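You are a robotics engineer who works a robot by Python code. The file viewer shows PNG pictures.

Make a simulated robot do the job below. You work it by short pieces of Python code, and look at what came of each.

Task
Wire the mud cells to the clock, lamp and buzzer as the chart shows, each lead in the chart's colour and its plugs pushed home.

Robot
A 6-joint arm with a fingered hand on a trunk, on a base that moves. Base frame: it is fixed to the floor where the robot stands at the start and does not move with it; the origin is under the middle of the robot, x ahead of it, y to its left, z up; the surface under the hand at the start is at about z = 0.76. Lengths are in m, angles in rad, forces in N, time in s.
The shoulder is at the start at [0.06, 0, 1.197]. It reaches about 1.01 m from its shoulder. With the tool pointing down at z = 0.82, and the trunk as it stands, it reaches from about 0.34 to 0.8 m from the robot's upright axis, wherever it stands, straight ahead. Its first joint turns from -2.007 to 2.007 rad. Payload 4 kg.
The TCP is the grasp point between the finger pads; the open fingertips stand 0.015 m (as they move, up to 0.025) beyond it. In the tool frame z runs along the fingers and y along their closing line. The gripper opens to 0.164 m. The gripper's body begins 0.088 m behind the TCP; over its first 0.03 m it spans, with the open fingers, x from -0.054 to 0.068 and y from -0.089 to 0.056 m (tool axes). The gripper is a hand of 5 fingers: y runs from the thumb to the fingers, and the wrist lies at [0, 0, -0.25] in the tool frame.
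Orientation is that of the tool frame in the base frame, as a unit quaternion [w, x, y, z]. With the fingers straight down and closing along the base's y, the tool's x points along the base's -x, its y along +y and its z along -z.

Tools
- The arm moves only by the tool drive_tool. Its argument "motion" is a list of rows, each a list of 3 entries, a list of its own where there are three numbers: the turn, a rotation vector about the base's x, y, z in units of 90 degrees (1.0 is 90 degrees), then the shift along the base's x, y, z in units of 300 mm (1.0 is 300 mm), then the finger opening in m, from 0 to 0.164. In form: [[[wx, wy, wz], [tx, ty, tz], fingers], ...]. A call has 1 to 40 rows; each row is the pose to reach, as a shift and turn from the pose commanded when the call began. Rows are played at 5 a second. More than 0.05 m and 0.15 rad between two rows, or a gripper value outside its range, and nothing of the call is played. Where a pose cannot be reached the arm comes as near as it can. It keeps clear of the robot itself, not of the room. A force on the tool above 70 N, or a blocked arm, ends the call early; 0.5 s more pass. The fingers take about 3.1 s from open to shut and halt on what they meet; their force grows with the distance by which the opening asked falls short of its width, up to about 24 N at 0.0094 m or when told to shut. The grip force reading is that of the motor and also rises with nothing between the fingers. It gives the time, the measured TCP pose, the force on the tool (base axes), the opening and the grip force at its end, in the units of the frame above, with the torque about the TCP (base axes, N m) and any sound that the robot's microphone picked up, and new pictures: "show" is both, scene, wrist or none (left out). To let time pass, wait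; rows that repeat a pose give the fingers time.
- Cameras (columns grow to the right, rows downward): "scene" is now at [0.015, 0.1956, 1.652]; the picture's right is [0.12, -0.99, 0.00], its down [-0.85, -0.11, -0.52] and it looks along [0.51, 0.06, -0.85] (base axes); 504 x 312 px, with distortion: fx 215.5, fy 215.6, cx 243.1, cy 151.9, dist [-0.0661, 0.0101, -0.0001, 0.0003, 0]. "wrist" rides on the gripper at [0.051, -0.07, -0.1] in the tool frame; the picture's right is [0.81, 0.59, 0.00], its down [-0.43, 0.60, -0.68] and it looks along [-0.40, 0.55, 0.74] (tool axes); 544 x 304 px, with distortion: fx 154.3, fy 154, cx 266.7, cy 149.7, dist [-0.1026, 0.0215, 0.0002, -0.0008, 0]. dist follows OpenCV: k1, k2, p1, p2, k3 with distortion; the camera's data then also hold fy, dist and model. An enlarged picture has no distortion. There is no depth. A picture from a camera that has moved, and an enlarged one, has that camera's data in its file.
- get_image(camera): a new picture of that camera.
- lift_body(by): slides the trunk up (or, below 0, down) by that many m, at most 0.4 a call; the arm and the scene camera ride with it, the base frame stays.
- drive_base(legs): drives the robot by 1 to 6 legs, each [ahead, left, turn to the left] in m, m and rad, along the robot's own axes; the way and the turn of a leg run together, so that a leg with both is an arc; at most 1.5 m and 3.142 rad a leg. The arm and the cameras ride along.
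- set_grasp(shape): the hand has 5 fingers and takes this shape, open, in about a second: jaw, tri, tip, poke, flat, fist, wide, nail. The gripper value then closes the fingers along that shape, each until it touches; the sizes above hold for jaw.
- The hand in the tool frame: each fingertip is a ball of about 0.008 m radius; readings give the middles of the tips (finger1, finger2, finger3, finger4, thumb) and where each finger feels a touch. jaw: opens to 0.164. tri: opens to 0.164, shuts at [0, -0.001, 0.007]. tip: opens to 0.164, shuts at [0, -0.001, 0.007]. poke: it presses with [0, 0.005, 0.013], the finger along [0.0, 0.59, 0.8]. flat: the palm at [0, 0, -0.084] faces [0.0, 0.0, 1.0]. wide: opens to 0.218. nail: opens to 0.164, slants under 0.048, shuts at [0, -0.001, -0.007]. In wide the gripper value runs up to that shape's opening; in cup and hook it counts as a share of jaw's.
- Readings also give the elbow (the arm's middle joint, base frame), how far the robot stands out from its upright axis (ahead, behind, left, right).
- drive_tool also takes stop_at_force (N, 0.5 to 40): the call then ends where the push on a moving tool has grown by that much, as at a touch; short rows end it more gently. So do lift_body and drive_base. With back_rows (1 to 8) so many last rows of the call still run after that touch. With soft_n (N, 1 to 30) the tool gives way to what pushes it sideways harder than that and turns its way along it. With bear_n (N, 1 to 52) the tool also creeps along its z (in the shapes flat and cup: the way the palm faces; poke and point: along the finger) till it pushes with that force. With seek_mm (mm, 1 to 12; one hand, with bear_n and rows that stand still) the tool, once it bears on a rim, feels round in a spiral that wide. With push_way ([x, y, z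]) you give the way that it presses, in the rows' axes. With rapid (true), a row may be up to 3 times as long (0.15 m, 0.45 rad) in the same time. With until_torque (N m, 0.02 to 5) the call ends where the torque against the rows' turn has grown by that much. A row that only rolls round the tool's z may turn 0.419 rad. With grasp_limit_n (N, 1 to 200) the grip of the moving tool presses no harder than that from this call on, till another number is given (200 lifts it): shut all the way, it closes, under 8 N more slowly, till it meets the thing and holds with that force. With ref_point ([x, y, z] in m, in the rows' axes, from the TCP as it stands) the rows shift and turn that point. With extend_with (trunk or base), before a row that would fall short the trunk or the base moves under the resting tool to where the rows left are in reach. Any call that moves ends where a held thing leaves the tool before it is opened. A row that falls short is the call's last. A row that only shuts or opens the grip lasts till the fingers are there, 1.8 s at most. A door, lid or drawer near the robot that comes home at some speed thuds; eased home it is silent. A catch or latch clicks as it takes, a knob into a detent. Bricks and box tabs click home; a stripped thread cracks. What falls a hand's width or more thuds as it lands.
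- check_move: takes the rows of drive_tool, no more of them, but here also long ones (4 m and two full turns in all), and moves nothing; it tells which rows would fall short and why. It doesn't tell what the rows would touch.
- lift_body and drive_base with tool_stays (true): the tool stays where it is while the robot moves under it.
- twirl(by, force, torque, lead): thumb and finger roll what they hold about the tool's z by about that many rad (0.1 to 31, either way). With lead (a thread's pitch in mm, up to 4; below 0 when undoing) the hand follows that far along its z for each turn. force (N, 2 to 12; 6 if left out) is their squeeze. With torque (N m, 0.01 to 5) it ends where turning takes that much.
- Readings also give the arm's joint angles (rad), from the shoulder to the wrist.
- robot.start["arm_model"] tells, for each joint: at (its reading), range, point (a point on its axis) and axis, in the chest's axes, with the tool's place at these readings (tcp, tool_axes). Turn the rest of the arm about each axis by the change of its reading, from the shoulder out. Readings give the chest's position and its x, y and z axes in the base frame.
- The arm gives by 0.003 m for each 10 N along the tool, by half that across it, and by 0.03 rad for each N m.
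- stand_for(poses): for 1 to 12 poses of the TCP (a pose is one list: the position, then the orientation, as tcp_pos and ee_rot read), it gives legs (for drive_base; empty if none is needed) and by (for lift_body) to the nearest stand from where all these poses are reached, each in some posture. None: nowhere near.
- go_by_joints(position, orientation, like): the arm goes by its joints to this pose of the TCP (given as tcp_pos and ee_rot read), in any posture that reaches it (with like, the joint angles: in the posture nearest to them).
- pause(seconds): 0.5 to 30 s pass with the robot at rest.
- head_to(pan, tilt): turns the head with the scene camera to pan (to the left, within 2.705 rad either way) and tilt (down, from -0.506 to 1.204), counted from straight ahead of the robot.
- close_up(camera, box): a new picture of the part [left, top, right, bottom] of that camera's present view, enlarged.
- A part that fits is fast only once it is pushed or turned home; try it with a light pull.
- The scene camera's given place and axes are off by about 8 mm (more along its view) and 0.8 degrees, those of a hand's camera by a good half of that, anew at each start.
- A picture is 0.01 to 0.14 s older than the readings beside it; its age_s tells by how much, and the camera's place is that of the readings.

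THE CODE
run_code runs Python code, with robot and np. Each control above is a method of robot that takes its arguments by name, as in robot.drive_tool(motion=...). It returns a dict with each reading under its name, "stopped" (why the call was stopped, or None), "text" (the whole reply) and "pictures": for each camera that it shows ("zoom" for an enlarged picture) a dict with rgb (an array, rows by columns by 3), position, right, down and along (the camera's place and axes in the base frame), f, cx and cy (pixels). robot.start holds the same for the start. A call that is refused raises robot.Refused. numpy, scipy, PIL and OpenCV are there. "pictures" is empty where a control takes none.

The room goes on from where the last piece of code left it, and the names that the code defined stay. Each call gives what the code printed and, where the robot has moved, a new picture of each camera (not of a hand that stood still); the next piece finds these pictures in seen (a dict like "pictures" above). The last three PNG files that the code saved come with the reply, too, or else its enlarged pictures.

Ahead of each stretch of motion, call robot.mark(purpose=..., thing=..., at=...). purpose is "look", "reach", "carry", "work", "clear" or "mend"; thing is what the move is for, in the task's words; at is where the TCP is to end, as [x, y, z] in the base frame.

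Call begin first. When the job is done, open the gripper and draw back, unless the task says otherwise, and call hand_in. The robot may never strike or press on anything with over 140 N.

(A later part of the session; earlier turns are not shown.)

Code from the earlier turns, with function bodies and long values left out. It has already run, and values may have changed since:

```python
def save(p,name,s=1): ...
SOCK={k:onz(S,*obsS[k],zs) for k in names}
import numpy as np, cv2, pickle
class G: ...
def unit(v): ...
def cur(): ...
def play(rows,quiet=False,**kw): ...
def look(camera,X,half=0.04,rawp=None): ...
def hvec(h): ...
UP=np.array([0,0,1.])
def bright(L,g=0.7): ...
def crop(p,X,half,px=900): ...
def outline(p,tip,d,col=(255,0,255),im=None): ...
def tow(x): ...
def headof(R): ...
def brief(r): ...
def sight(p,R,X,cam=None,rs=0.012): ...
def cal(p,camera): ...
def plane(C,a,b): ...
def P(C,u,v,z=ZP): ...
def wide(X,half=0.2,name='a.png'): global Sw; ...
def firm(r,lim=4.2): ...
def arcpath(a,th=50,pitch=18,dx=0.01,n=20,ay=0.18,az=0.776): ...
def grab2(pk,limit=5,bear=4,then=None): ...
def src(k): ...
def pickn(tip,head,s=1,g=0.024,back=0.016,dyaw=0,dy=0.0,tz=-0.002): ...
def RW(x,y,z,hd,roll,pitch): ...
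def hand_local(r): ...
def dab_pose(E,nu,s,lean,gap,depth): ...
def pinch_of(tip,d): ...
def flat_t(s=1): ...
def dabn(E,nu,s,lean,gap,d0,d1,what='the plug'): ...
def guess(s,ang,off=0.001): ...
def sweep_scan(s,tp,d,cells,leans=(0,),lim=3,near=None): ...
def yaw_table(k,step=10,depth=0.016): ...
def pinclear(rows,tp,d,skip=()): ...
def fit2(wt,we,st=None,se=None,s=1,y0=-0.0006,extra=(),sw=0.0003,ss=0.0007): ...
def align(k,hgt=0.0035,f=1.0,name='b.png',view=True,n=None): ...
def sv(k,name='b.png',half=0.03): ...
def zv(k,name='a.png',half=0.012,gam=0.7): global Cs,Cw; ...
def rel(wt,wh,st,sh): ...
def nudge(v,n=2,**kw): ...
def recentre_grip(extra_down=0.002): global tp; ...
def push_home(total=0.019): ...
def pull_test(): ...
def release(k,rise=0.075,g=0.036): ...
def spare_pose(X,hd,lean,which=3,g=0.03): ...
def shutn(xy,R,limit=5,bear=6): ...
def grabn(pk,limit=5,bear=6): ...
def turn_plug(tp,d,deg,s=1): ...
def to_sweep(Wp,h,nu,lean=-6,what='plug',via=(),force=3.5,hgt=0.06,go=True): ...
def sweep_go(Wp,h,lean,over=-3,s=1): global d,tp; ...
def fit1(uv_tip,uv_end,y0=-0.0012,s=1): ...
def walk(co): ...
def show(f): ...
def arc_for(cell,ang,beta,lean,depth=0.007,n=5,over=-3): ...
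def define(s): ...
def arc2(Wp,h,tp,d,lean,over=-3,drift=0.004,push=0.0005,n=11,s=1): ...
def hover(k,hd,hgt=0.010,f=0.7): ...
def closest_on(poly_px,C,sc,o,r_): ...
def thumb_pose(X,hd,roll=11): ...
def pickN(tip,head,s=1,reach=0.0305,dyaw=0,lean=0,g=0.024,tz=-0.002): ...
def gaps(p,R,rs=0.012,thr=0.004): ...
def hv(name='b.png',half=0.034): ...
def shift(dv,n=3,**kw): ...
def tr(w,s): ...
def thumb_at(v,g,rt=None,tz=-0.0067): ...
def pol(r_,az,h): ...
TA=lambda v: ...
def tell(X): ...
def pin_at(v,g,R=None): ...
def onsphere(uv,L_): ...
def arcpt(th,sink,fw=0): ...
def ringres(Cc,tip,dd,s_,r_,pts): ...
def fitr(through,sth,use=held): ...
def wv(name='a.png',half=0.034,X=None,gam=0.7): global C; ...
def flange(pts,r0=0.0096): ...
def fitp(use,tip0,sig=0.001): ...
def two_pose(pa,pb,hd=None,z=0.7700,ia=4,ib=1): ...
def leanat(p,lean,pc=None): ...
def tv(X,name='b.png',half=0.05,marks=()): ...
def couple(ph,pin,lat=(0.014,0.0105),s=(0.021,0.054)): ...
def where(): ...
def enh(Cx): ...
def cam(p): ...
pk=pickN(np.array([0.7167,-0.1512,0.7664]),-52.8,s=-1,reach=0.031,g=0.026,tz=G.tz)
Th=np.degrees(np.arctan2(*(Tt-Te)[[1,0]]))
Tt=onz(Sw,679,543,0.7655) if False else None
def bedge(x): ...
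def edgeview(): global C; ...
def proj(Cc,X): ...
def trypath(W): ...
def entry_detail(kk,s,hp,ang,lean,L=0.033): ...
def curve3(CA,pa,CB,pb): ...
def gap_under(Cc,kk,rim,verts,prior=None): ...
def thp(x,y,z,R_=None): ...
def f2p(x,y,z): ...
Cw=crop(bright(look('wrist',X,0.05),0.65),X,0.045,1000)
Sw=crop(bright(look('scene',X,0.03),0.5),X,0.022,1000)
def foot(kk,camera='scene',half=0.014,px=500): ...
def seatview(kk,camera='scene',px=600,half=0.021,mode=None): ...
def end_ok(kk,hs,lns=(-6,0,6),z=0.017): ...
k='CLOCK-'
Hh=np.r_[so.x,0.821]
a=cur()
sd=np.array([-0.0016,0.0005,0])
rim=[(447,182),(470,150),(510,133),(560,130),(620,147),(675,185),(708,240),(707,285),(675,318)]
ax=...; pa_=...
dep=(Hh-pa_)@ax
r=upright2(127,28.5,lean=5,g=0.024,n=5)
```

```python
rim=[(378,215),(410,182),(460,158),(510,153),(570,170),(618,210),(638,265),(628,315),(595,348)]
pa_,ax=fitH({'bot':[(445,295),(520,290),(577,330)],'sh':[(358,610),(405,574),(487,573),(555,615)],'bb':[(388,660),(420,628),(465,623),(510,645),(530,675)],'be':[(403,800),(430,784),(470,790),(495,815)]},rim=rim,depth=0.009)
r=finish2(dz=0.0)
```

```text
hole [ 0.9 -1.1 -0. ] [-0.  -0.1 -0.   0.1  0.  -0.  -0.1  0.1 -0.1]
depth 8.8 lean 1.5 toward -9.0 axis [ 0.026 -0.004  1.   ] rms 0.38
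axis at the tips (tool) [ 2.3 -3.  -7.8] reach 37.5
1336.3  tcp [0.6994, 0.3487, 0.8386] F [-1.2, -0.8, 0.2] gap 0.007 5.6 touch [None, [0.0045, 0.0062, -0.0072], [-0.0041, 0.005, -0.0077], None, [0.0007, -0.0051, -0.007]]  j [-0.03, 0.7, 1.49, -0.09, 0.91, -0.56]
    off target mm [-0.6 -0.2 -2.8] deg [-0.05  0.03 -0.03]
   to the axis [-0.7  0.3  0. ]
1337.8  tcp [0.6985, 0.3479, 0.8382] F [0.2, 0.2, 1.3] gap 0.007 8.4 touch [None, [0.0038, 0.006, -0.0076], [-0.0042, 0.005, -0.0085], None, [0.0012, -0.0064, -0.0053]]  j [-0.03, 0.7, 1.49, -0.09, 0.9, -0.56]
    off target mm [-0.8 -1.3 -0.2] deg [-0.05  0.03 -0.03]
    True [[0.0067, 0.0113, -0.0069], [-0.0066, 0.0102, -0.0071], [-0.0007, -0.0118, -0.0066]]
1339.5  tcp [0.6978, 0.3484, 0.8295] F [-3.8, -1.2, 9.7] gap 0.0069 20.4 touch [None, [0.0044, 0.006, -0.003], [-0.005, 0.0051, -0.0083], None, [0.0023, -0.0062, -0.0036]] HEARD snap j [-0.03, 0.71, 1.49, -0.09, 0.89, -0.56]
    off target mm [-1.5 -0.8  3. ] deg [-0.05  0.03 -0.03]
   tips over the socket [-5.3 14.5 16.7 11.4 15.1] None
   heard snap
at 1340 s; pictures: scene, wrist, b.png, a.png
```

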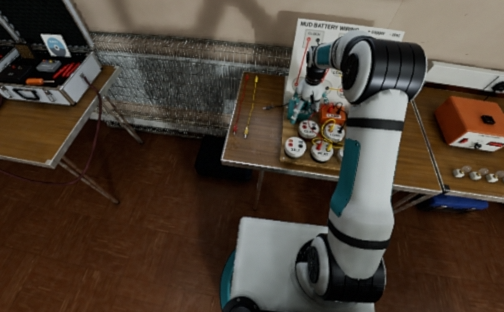

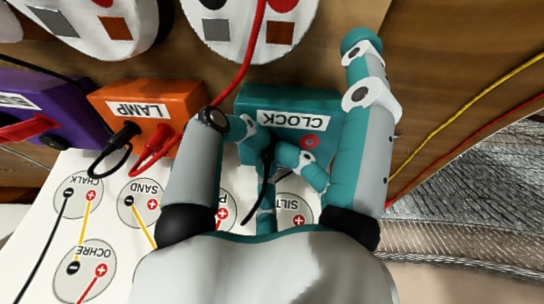

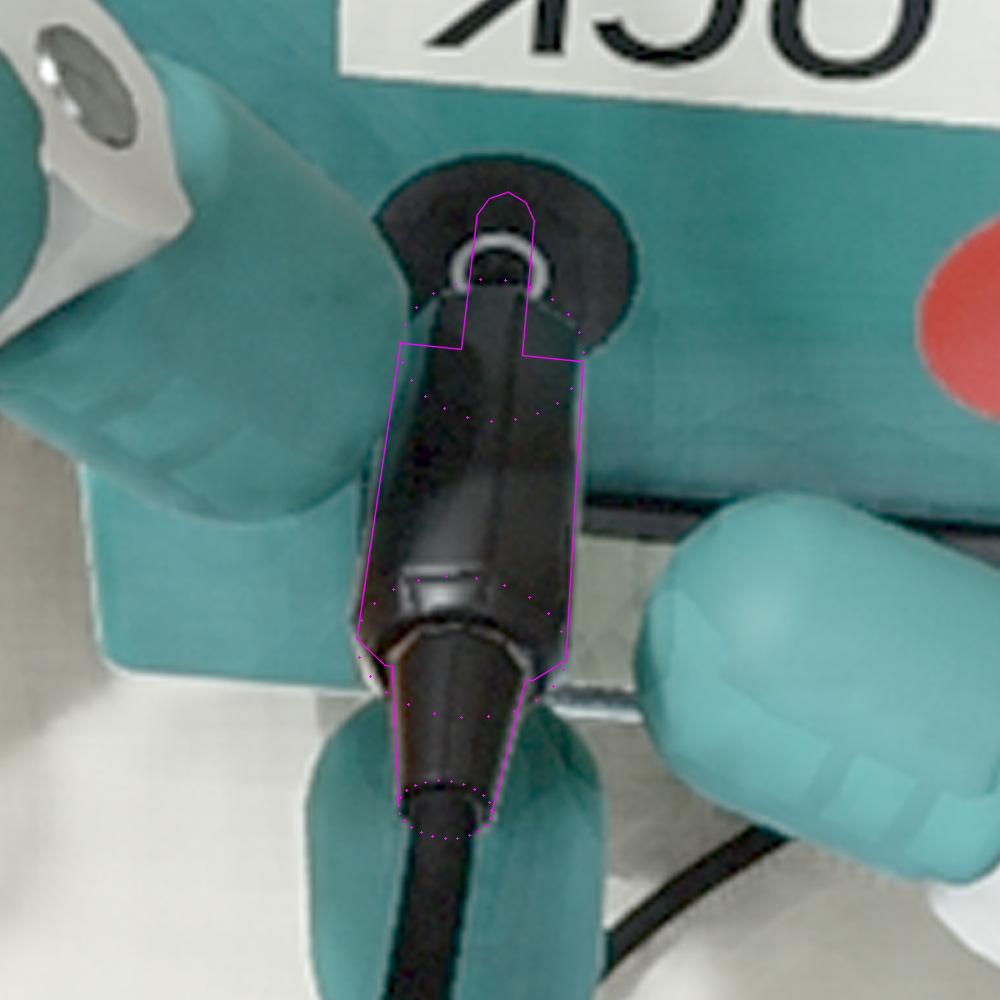

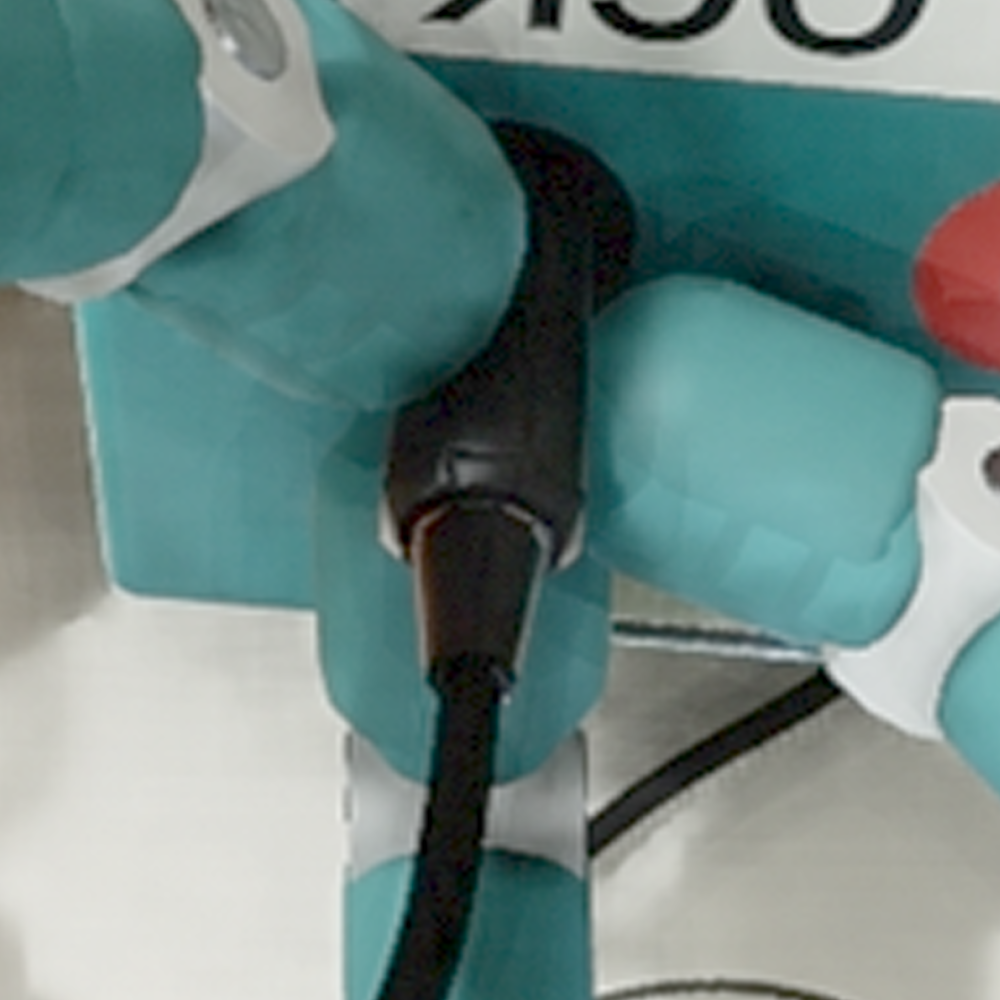

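```python
f=pull3(want=1.0,first=0.55)
r=reseat(0.0085)
print((tow(G.tips)[:,2]-0.821).round(4))
wide([0.70,0.43,0.83],0.16,'c.png');SA=Sw
X=SOCK[k]+np.array([0.03,0,0.04]);C3=crop(bright(look('wrist',X,0.09),0.6),X,0.08,1000);save(C3['rgb'],'a.png')
```

```text
pull (up, Fz, rose) [(5.3, 0.2, -0.5), (6.3, 0.1, 0.0), (7.3, -0.1, 0.3), (8.3, -0.3, 1.9), (9.3, -1.3, 2.3)] None
   reseat [-5.48, -0.35, 7.17] None
[-0.0041  0.0158  0.0191  0.0128  0.0165]
at 1344 s; pictures: scene, wrist, c.png, a.png
```

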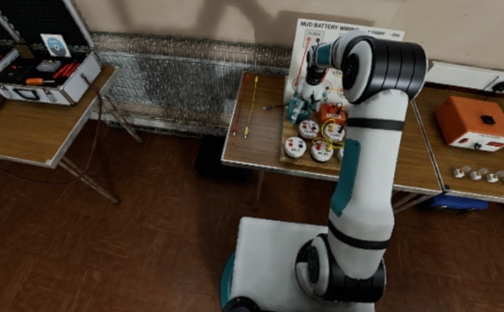

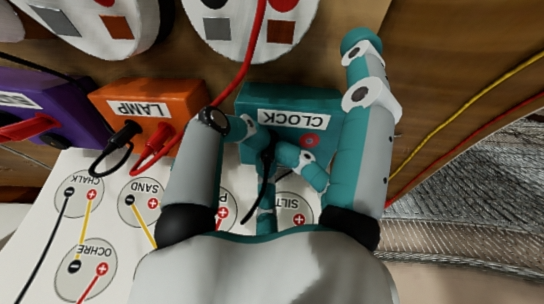

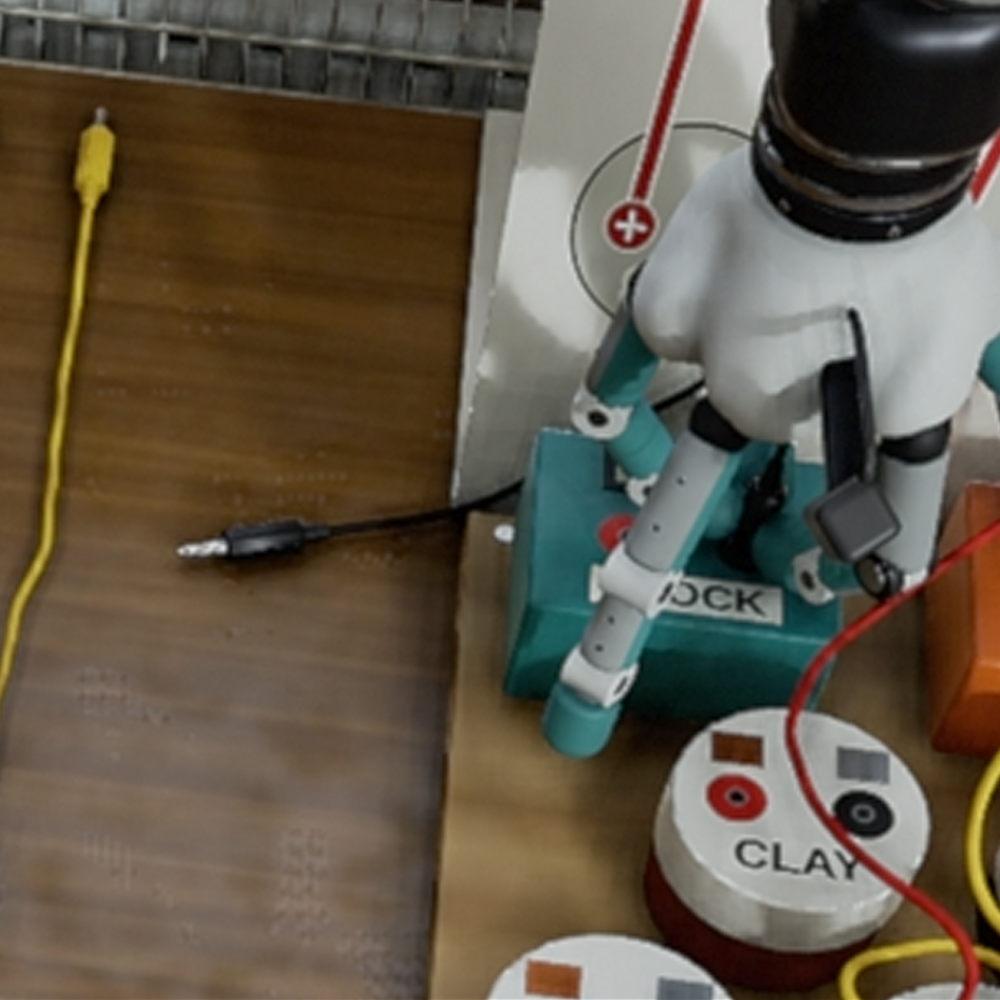

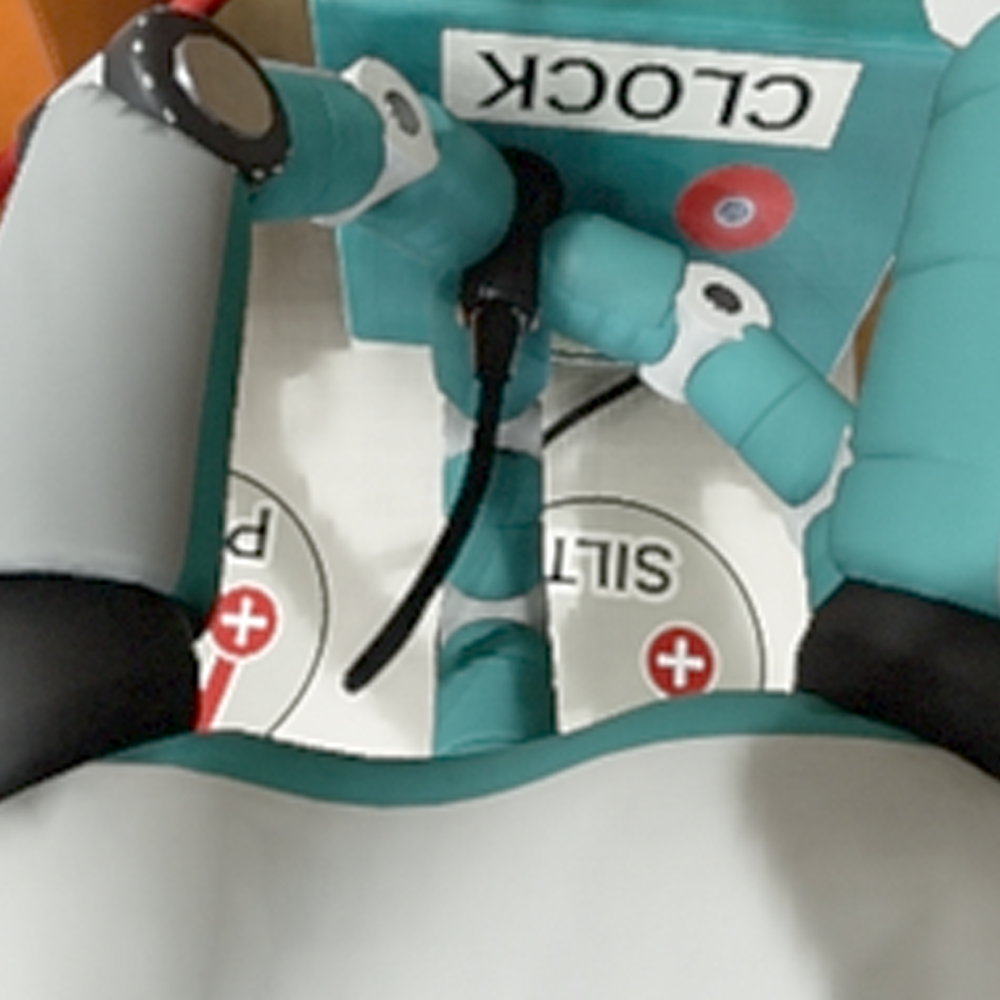

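```python
a=cur()
r=play([(a[0]+np.array([-0.0006,0,-0.001]),a[1],0.0)]+[(a[0]+np.array([-0.001,0,-0.0022]),a[1],0.0)]*3,quiet=True);print(r.get('mean force'),r.get('heard'))
T=P(SA,178,552,0.7665);E_=P(SA,332,532,0.7665);print(T,E_,np.linalg.norm(T-E_),np.degrees(np.arctan2(*(T-E_)[[1,0]])))
for q in ((400,520),(455,511),(452,505),(468,513),(483,112),(505,533)): print(q,P(SA,*q,0.7635).round(3),P(SA,*q,0.7735).round(3))
X=tow(np.array([0,0,-0.006]));C=crop(bright(look('wrist',X,0.05),0.6),X,0.045,900)
ims=[]
for th in (45,65):
    d_=np.array([-np.cos(np.radians(th)),0,np.sin(np.radians(th))]);ims.append(outline(C,tow(np.array([0,-0.001,-0.008])+d_*0.033),G.R.apply(d_)))
save(np.hstack(ims),'a.png')
```

```text
[-4.7, -1.1, 10.97] None
[0.7245 0.5298 0.7665] [0.7408 0.4774 0.7665] 0.05485591442297483 107.2683129746971
(400, 520) [0.753 0.454 0.764] [0.743 0.455 0.774]
(455, 511) [0.759 0.435 0.763] [0.749 0.436 0.774]
(452, 505) [0.762 0.436 0.764] [0.752 0.437 0.774]
(468, 513) [0.759 0.43  0.764] [0.749 0.432 0.774]
(483, 112) [0.973 0.429 0.764] [0.96  0.431 0.774]
(505, 533) [0.751 0.417 0.764] [0.741 0.419 0.774]
at 1345 s; pictures: scene, wrist, a.png
```

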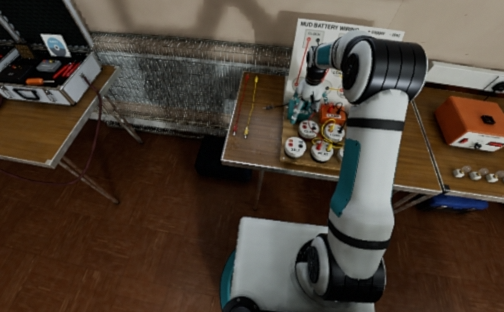

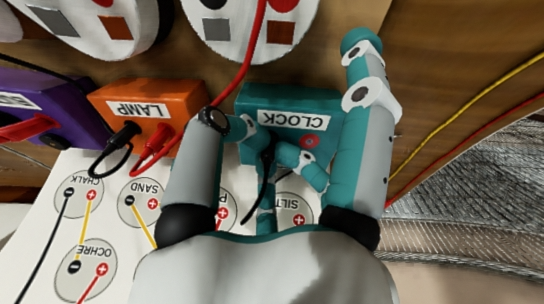

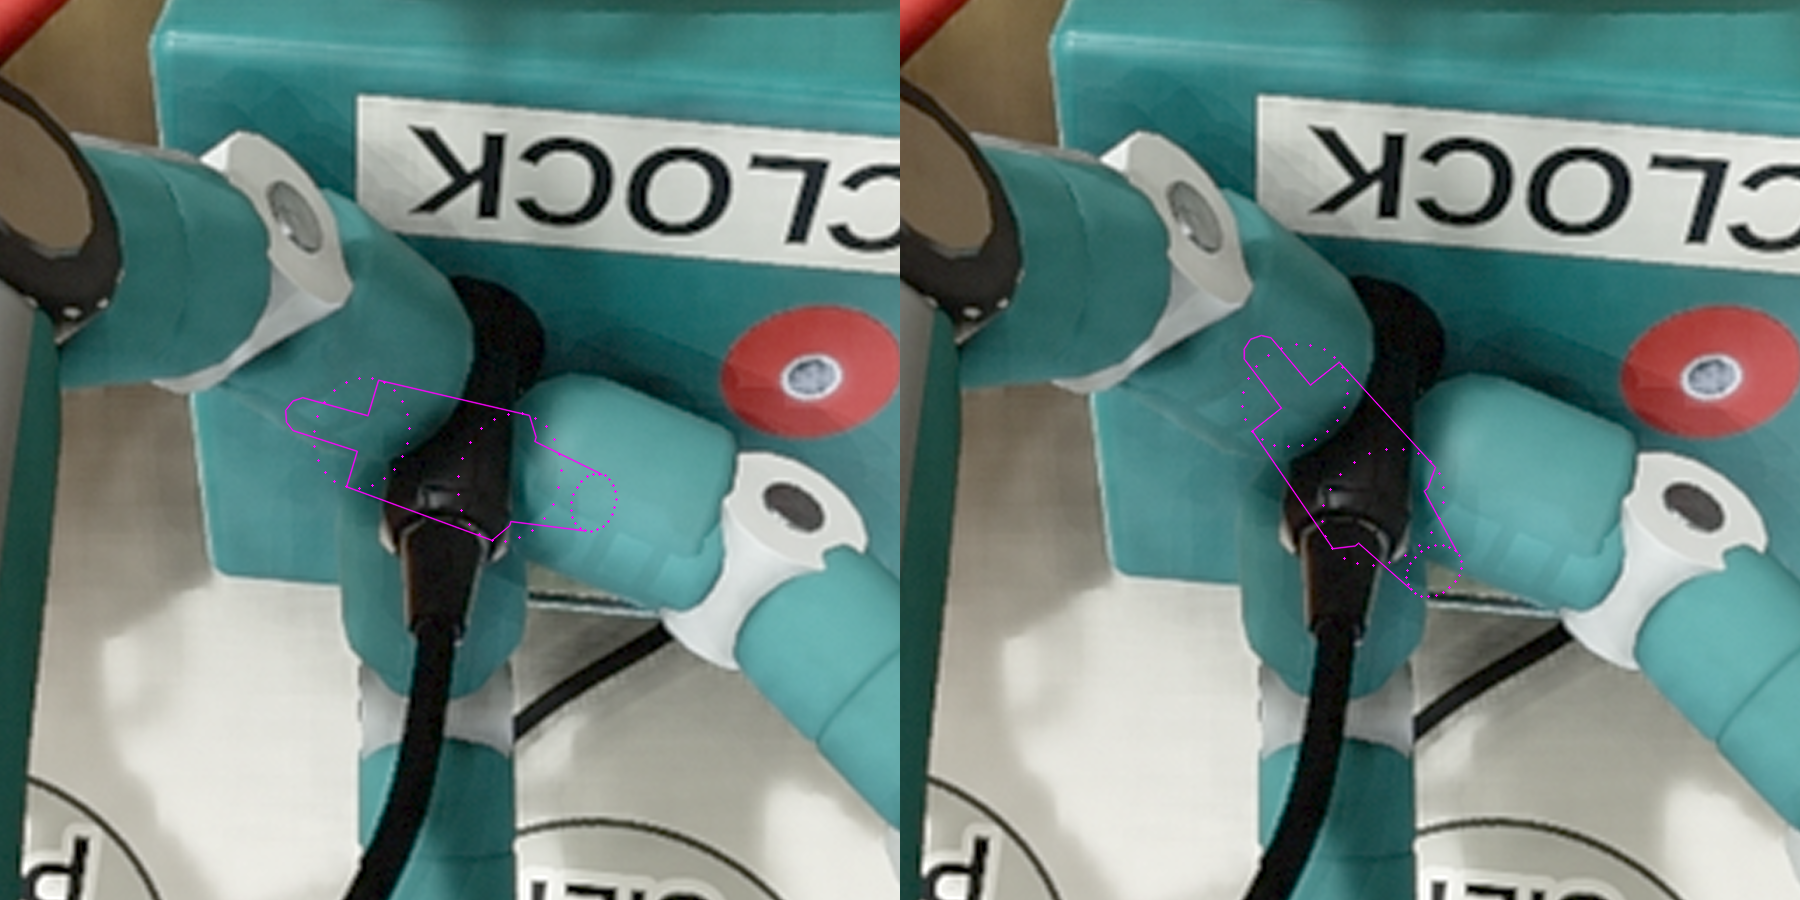

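```python
r=leave([(0,0,0.02),(-0.002,0.003,0.05),(-0.010,0.018,0.09,124),(-0.02,0.04,0.118,115)],g=0.028)
wide([0.70,0.43,0.81],0.16,'a.png');SA=Sw
save(np.hstack([seatview('CLOCK-',mode='k'),seatview('CLOCK-',camera='wrist',mode='k')]),'b.png')
```

```text
[(25.1, 'LAMPtop', 'spare3', 0), (25.3, 'plug LAMP+', 'spare3', 0), (34.2, 'CLOCK', 'tip1', 0)]
1352.0  tcp [0.6779, 0.3889, 0.9463] F [-0.4, -0.9, -0.3] gap 0.0278 0.1 touch None  j [-0.07, 0.55, 1.44, -0.0, 1.15, -0.37]
    off target mm [-0.4 -0.3 -1.3] deg [-0.25  0.03  0.32]
at 1352 s; pictures: scene, wrist, a.png, b.png
```

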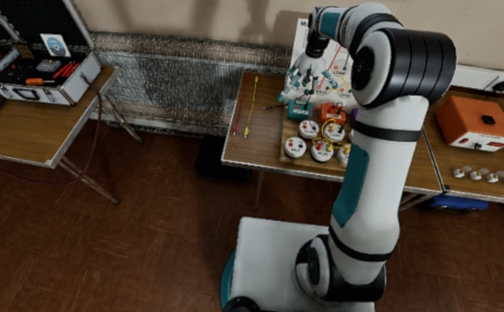

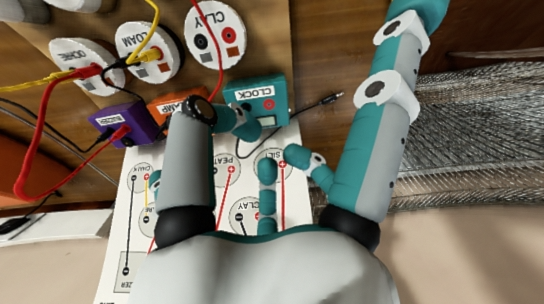

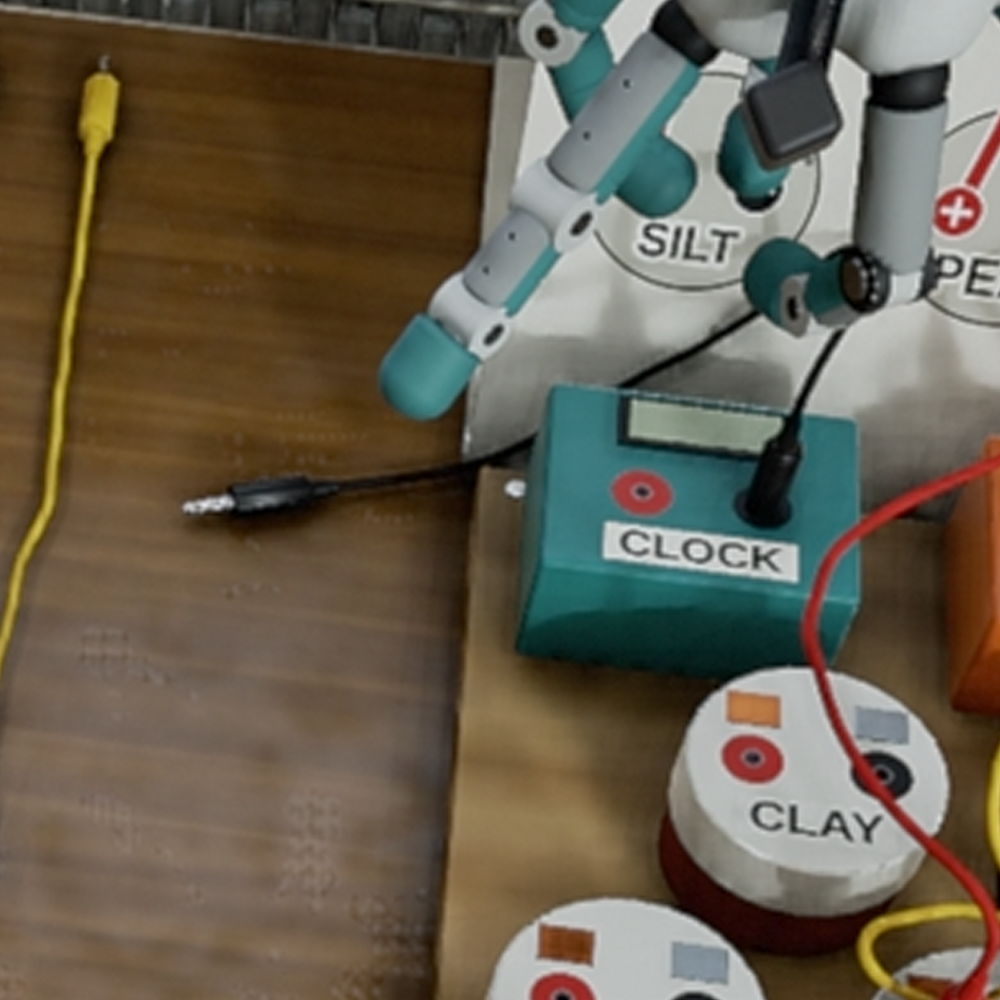

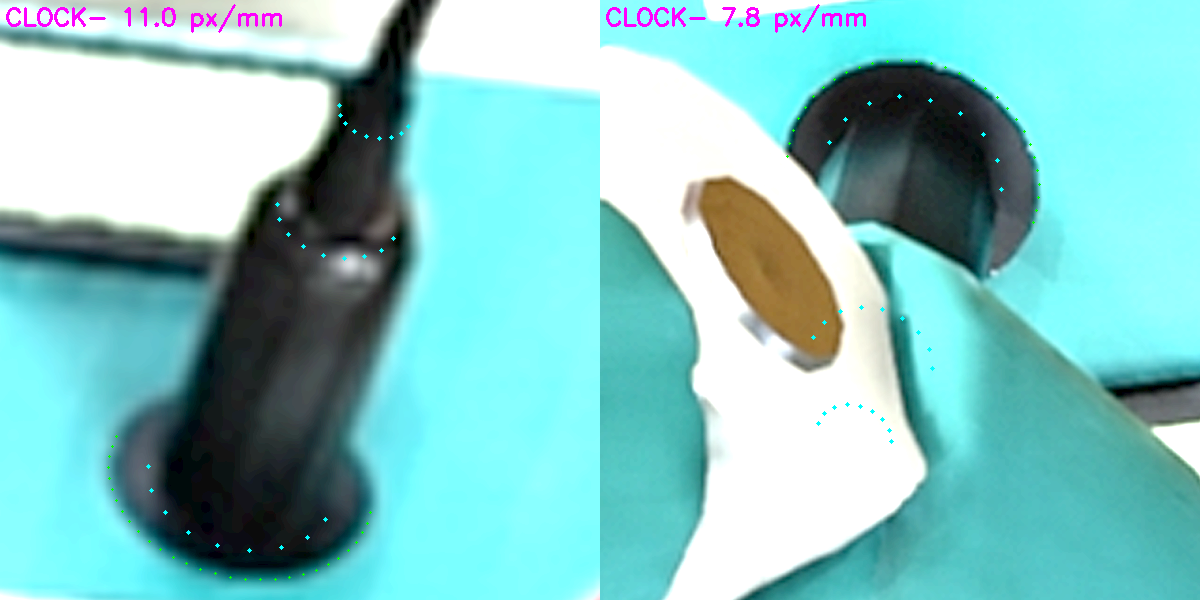

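```python
T=P(SA,183,508,0.7665);E_=P(SA,340,487,0.7665);hd=np.degrees(np.arctan2(*(T-E_)[[1,0]]));print(T,E_,np.linalg.norm(T-E_),hd)
k='CLAY-'
r=approach(T+hvec(hd+90)*0.0045,hd,[((0.668,0.445,0.945),75),((0.675,0.495,0.925),25),((0.712,0.507,0.88),-25)],'free plug of the black lead',s=-1,reach=0.028,g=0.030,h=0.018,dyaw=140-hd,va=0.145)
```

```text
[0.7246 0.5299 0.7665] [0.7412 0.4775 0.7665] 0.054975146814238325 107.53886300951554
23 0.0 [0.02, 0.05, 0.03, 0.0, 0.04, 0.16] (np.float64(1.0), np.float64(1.16)) (np.float64(-0.3), np.float64(2.5)) [(14.4, 'CLOCK', 'fin1', 22), (14.5, 'chart', 'spare0', 20), (18.0, 'table', 'tip1', 22), (26.7, 'board', 'fin1', 22)] | at the pick: t/spare0 2.2,t/fin1 5.2,t/tip1 0.0,t/fin2 5.2,t/tip2 0.0,t/spare3 2.2,t/fin4 5.2,t/tip4 0.0
1357.1  tcp [0.7276, 0.4993, 0.7767] F [0.3, 1.1, 0.1] gap 0.0292 0.1 touch None  j [-0.23, 0.95, 1.21, -0.0, 0.99, 2.5]
    off target mm [-0.4 -1.6 -2.5] deg [-0.15 -0.07  0.01]
at 1357 s; pictures: scene, wrist, b.png
```

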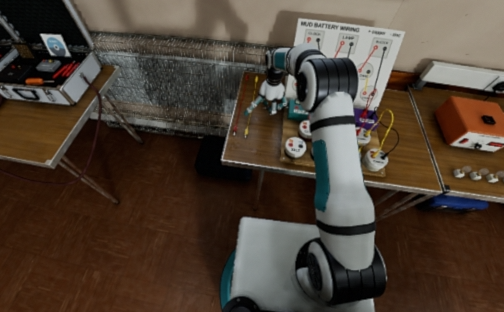

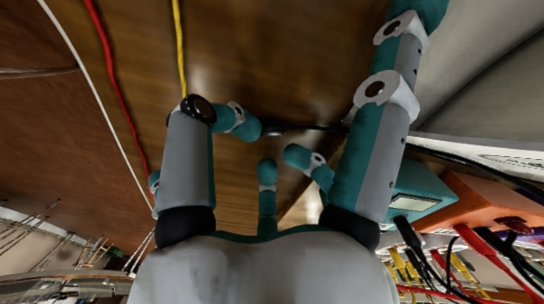

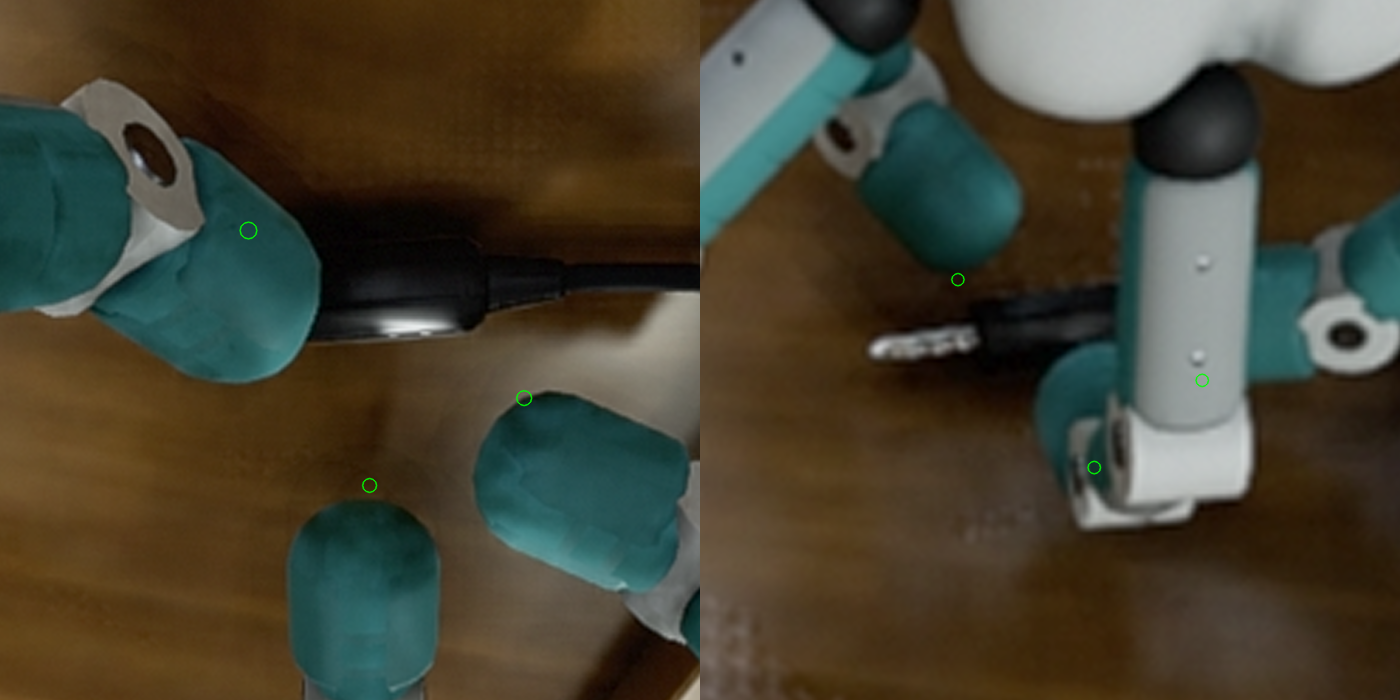

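```python
Tt,Th=lying(None,(565,278),(869,351),None)
pk=pickN(Tt+hvec(Th+90)*0.004,Th,s=-1,reach=0.029,dyaw=140-Th,g=G.cg,tz=G.tz)
print(((pk[0]-G.p)*1000).round(1))
for t in G.tips[[1,2,4]]:
    w_=pk[0]+pk[1].apply(t)-Tt;print('axial',round(-w_@hvec(Th)*1000,1),'left',round(w_@hvec(Th+90)*1000,1))
```

```text
{'we': [0.7454, 0.4787, 0.7664], 'st': [0.7253, 0.5307, 0.7664]}
Traceback (most recent call last):
  File "code779", line 1, in <module>
    Tt,Th=lying(None,(565,278),(869,351),None)
          ~~~~~^^^^^^^^^^^^^^^^^^^^^^^^^^^^^^^
KeyError: 'se'
at 1357 s; pictures: none, as the robot has not moved
```

```python
E_=P(Cw,565,278,0.7664);M_=P(Cw,340,291,0.7664);u=unit(M_-E_);Th=float(np.degrees(np.arctan2(u[1],u[0])));Tt=E_+u*0.0553;print(Tt,Th)
pk=pickN(Tt+hvec(Th+90)*0.004,Th,s=-1,reach=0.029,dyaw=140-Th,g=G.cg,tz=G.tz)
print(((pk[0]-G.p)*1000).round(1))
for t in G.tips[[1,2,4]]:
    w_=pk[0]+pk[1].apply(t)-Tt;print('axial',round(-w_@hvec(Th)*1000,1),'left',round(w_@hvec(Th+90)*1000,1))
show(shutn)
```

```text
[0.7285 0.5314 0.7664] 107.74484129137358
[  5.2   2.3 -15.5]
axial 50.2 left 13.2
axial 28.5 left 28.1
axial 16.9 left -15.1
def shutn (xy, R, limit=5, bear=6, hs=(0.001, 0.0025, 0.006, 0.014)) : G.cpos=np.r_[(xy,G.p[2])]; G.cRt=R; r=play([(G.cpos,R,G.cg),(G.cpos,R,0.0),(G.cpos,R,0.0)],grasp_limit_n=limit,bear_n=bear,quiet=True); G.cpos=np.r_[(xy,(G.p[2]-0.0015))]; G.cRt=R; print('   shut',r['clock'],'gap',r['finger_gap'],r['finger_force'],'z',tow(G.tips)[(slice(None,None),2)],r.get('touch'),r.get('mean force')); a=cur(); L620: for []; h_=it; append up(a,h_); >L620; L652: h_=hs; r=?(play,quiet=True); if_true r.get('touch')>L726; r.get('touch'); L726: t=([None]*5); MAKE_FUNCTION; SET_FUNCTION_ATTRIBUTE; if_false <code>((1, 2, 4)())>L830; <code>((1, 2, 4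)()); if_false (0.0095<r['finger_gap'])>L826; (0.0095<r['finger_gap']); >L830; L826: (t); L830: good=(r['finger_gap']<0.0155); L886: for []; i=it; append t[i]; >L886; L906: i=(1, 2, 4); if_false good>L944; all(print,'   eased',r['clock'],'gap',r['finger_gap'],'force',r['finger_force'],'GOOD'); return good; L944: ?(?,?,?,?,?,?,?,'DOUBTFUL'); return good; h_=?
at 1357 s; pictures: none, as the robot has not moved
```

```python
good=grab4(pk,limit=5,bear=4.5);G.s=-1
d=np.array([-1.0,0,0]);tp=np.array([-0.030,-0.0014,-0.005])
wv('a.png',gam=0.5,half=0.04)
wide([0.68,0.48,0.80],0.16,'b.png')
```

```text
pressed [0.7676 0.7673 0.7668] [0.19, -0.01, 1.17] [None, [0.0132, 0.0186, -0.0003], [-0.0134, 0.0184, 0.0001], None, [0.001, -0.0223, -0.0007]]
   shut 1360.0 gap 0.0141 0.0 z [0.7712 0.7684 0.7685 0.7718 0.7674] [None, [0.0087, 0.01, -0.0037], [-0.0079, 0.0119, -0.0004], None, [0.0003, -0.0117, -0.002]] [-0.06, 0.08, 4.36]
   eased 1361.4 gap 0.015 force 5.6 [[0.0058, 0.006, -0.0088], [-0.0039, 0.003, -0.0075], [-0.0023, -0.0093, -0.0081]] GOOD
at 1361 s; pictures: scene, wrist, a.png, b.png
```

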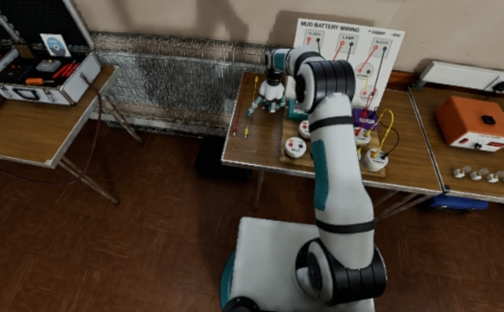

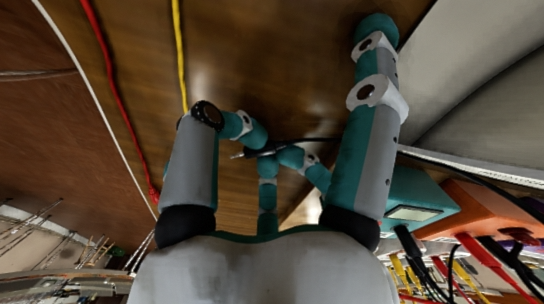

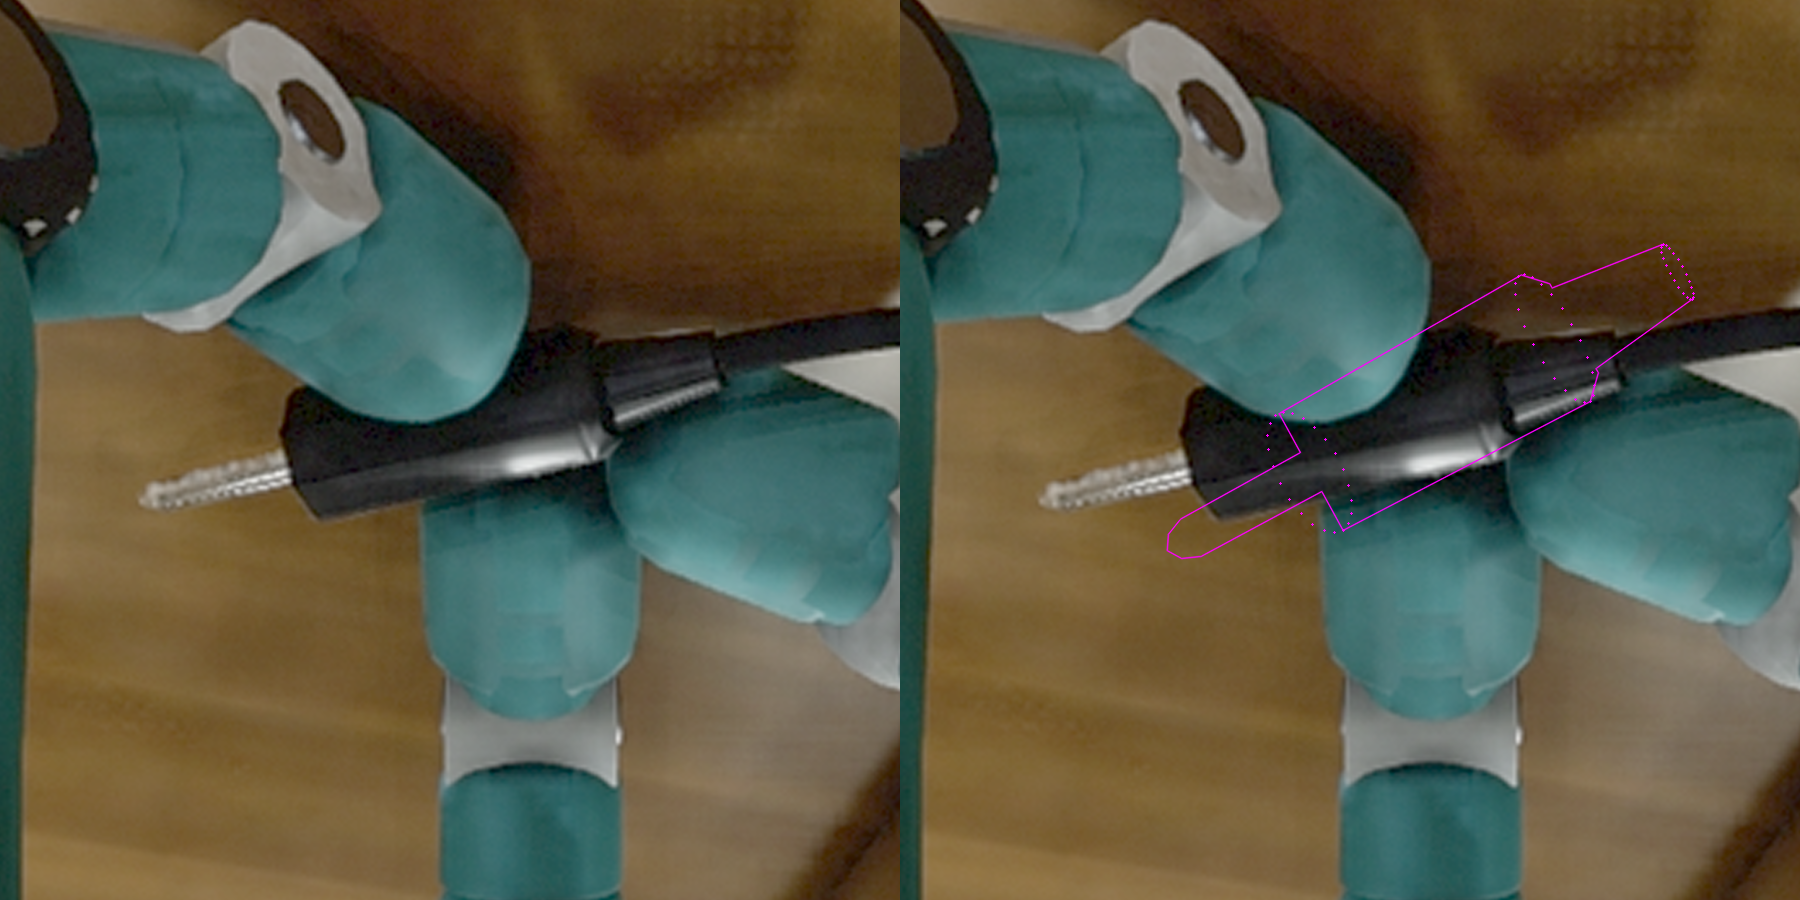

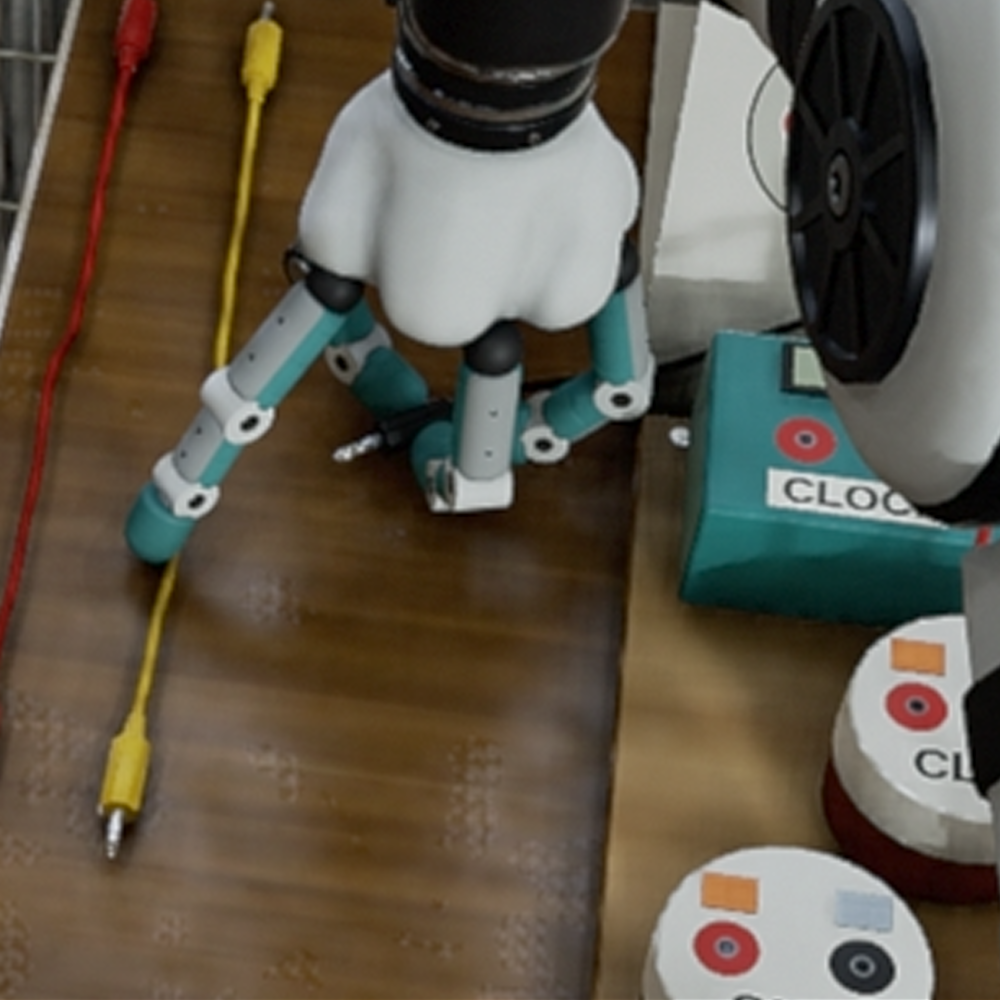

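```python
tp,d=fitw2((140,497),(720,358));w=G.R.apply(d);print('plug heading',np.degrees(np.arctan2(w[1],w[0])),headof(G.R),G.tips.round(4).tolist(),tow(G.tips)[:,2])
a=cur();zs=G.tips[[0,3],2].max();zl=0.7605+0.008+max(zs,G.tz)+0.001;print(zl)
r=carry([(a[0]+np.array([-0.008,0.003,0.016]),143,0),((0.665,0.522,0.797),164,0),((0.612,0.531,0.79),179,0),((0.605,0.532,zl),181,0)],'free black plug into the open lane',vl=0.018,limit=6,need=-1)
wide([0.64,0.48,0.80],0.16,'b.png')
wv('a.png',gam=0.5,half=0.05)
```

```text
tip [-0.0409 -0.0091  0.0023] len 0.0616 down 11.7 side -8.4 pinch [ 0.0009 -0.0028 -0.0063] to tip 0.0432 offs 1.8
   scaled 0.898 [-0.0314 -0.0156 -0.0086]
plug heading 131.43317855241864 -39.98550206552954 [[0.0979, -0.0319, 0.0015], [0.0091, 0.013, -0.009], [-0.0063, 0.0092, -0.0082], [-0.0969, -0.0325, 0.0012], [0.0001, -0.0145, -0.0072]] [0.77   0.7806 0.7799 0.7709 0.7789]
0.7709999999999999
11 0.0 [0.01, 0.04, 0.07, 0.0, 0.03, 0.08] (np.float64(0.75), np.float64(1.0)) (np.float64(1.89), np.float64(2.49)) [(3.5, 'table', 'spare0', 8), (30.6, 'CLOCK', 'fin1', 0)]
1364.1  tcp [0.6046, 0.5304, 0.7702] F [0.0, 0.2, 0.4] gap 0.014 4.5 touch [None, [0.0069, 0.0076, -0.0081], [-0.0036, 0.0033, -0.0075], None, [-0.002, -0.009, -0.0084]]  j [-0.34, 0.7, 1.7, 0.0, 0.75, 1.89]
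    off target mm [-0.4 -1.6 -0.8] deg [ 0.11  0.23 -0.31]
at 1364 s; pictures: scene, wrist, b.png, a.png
```

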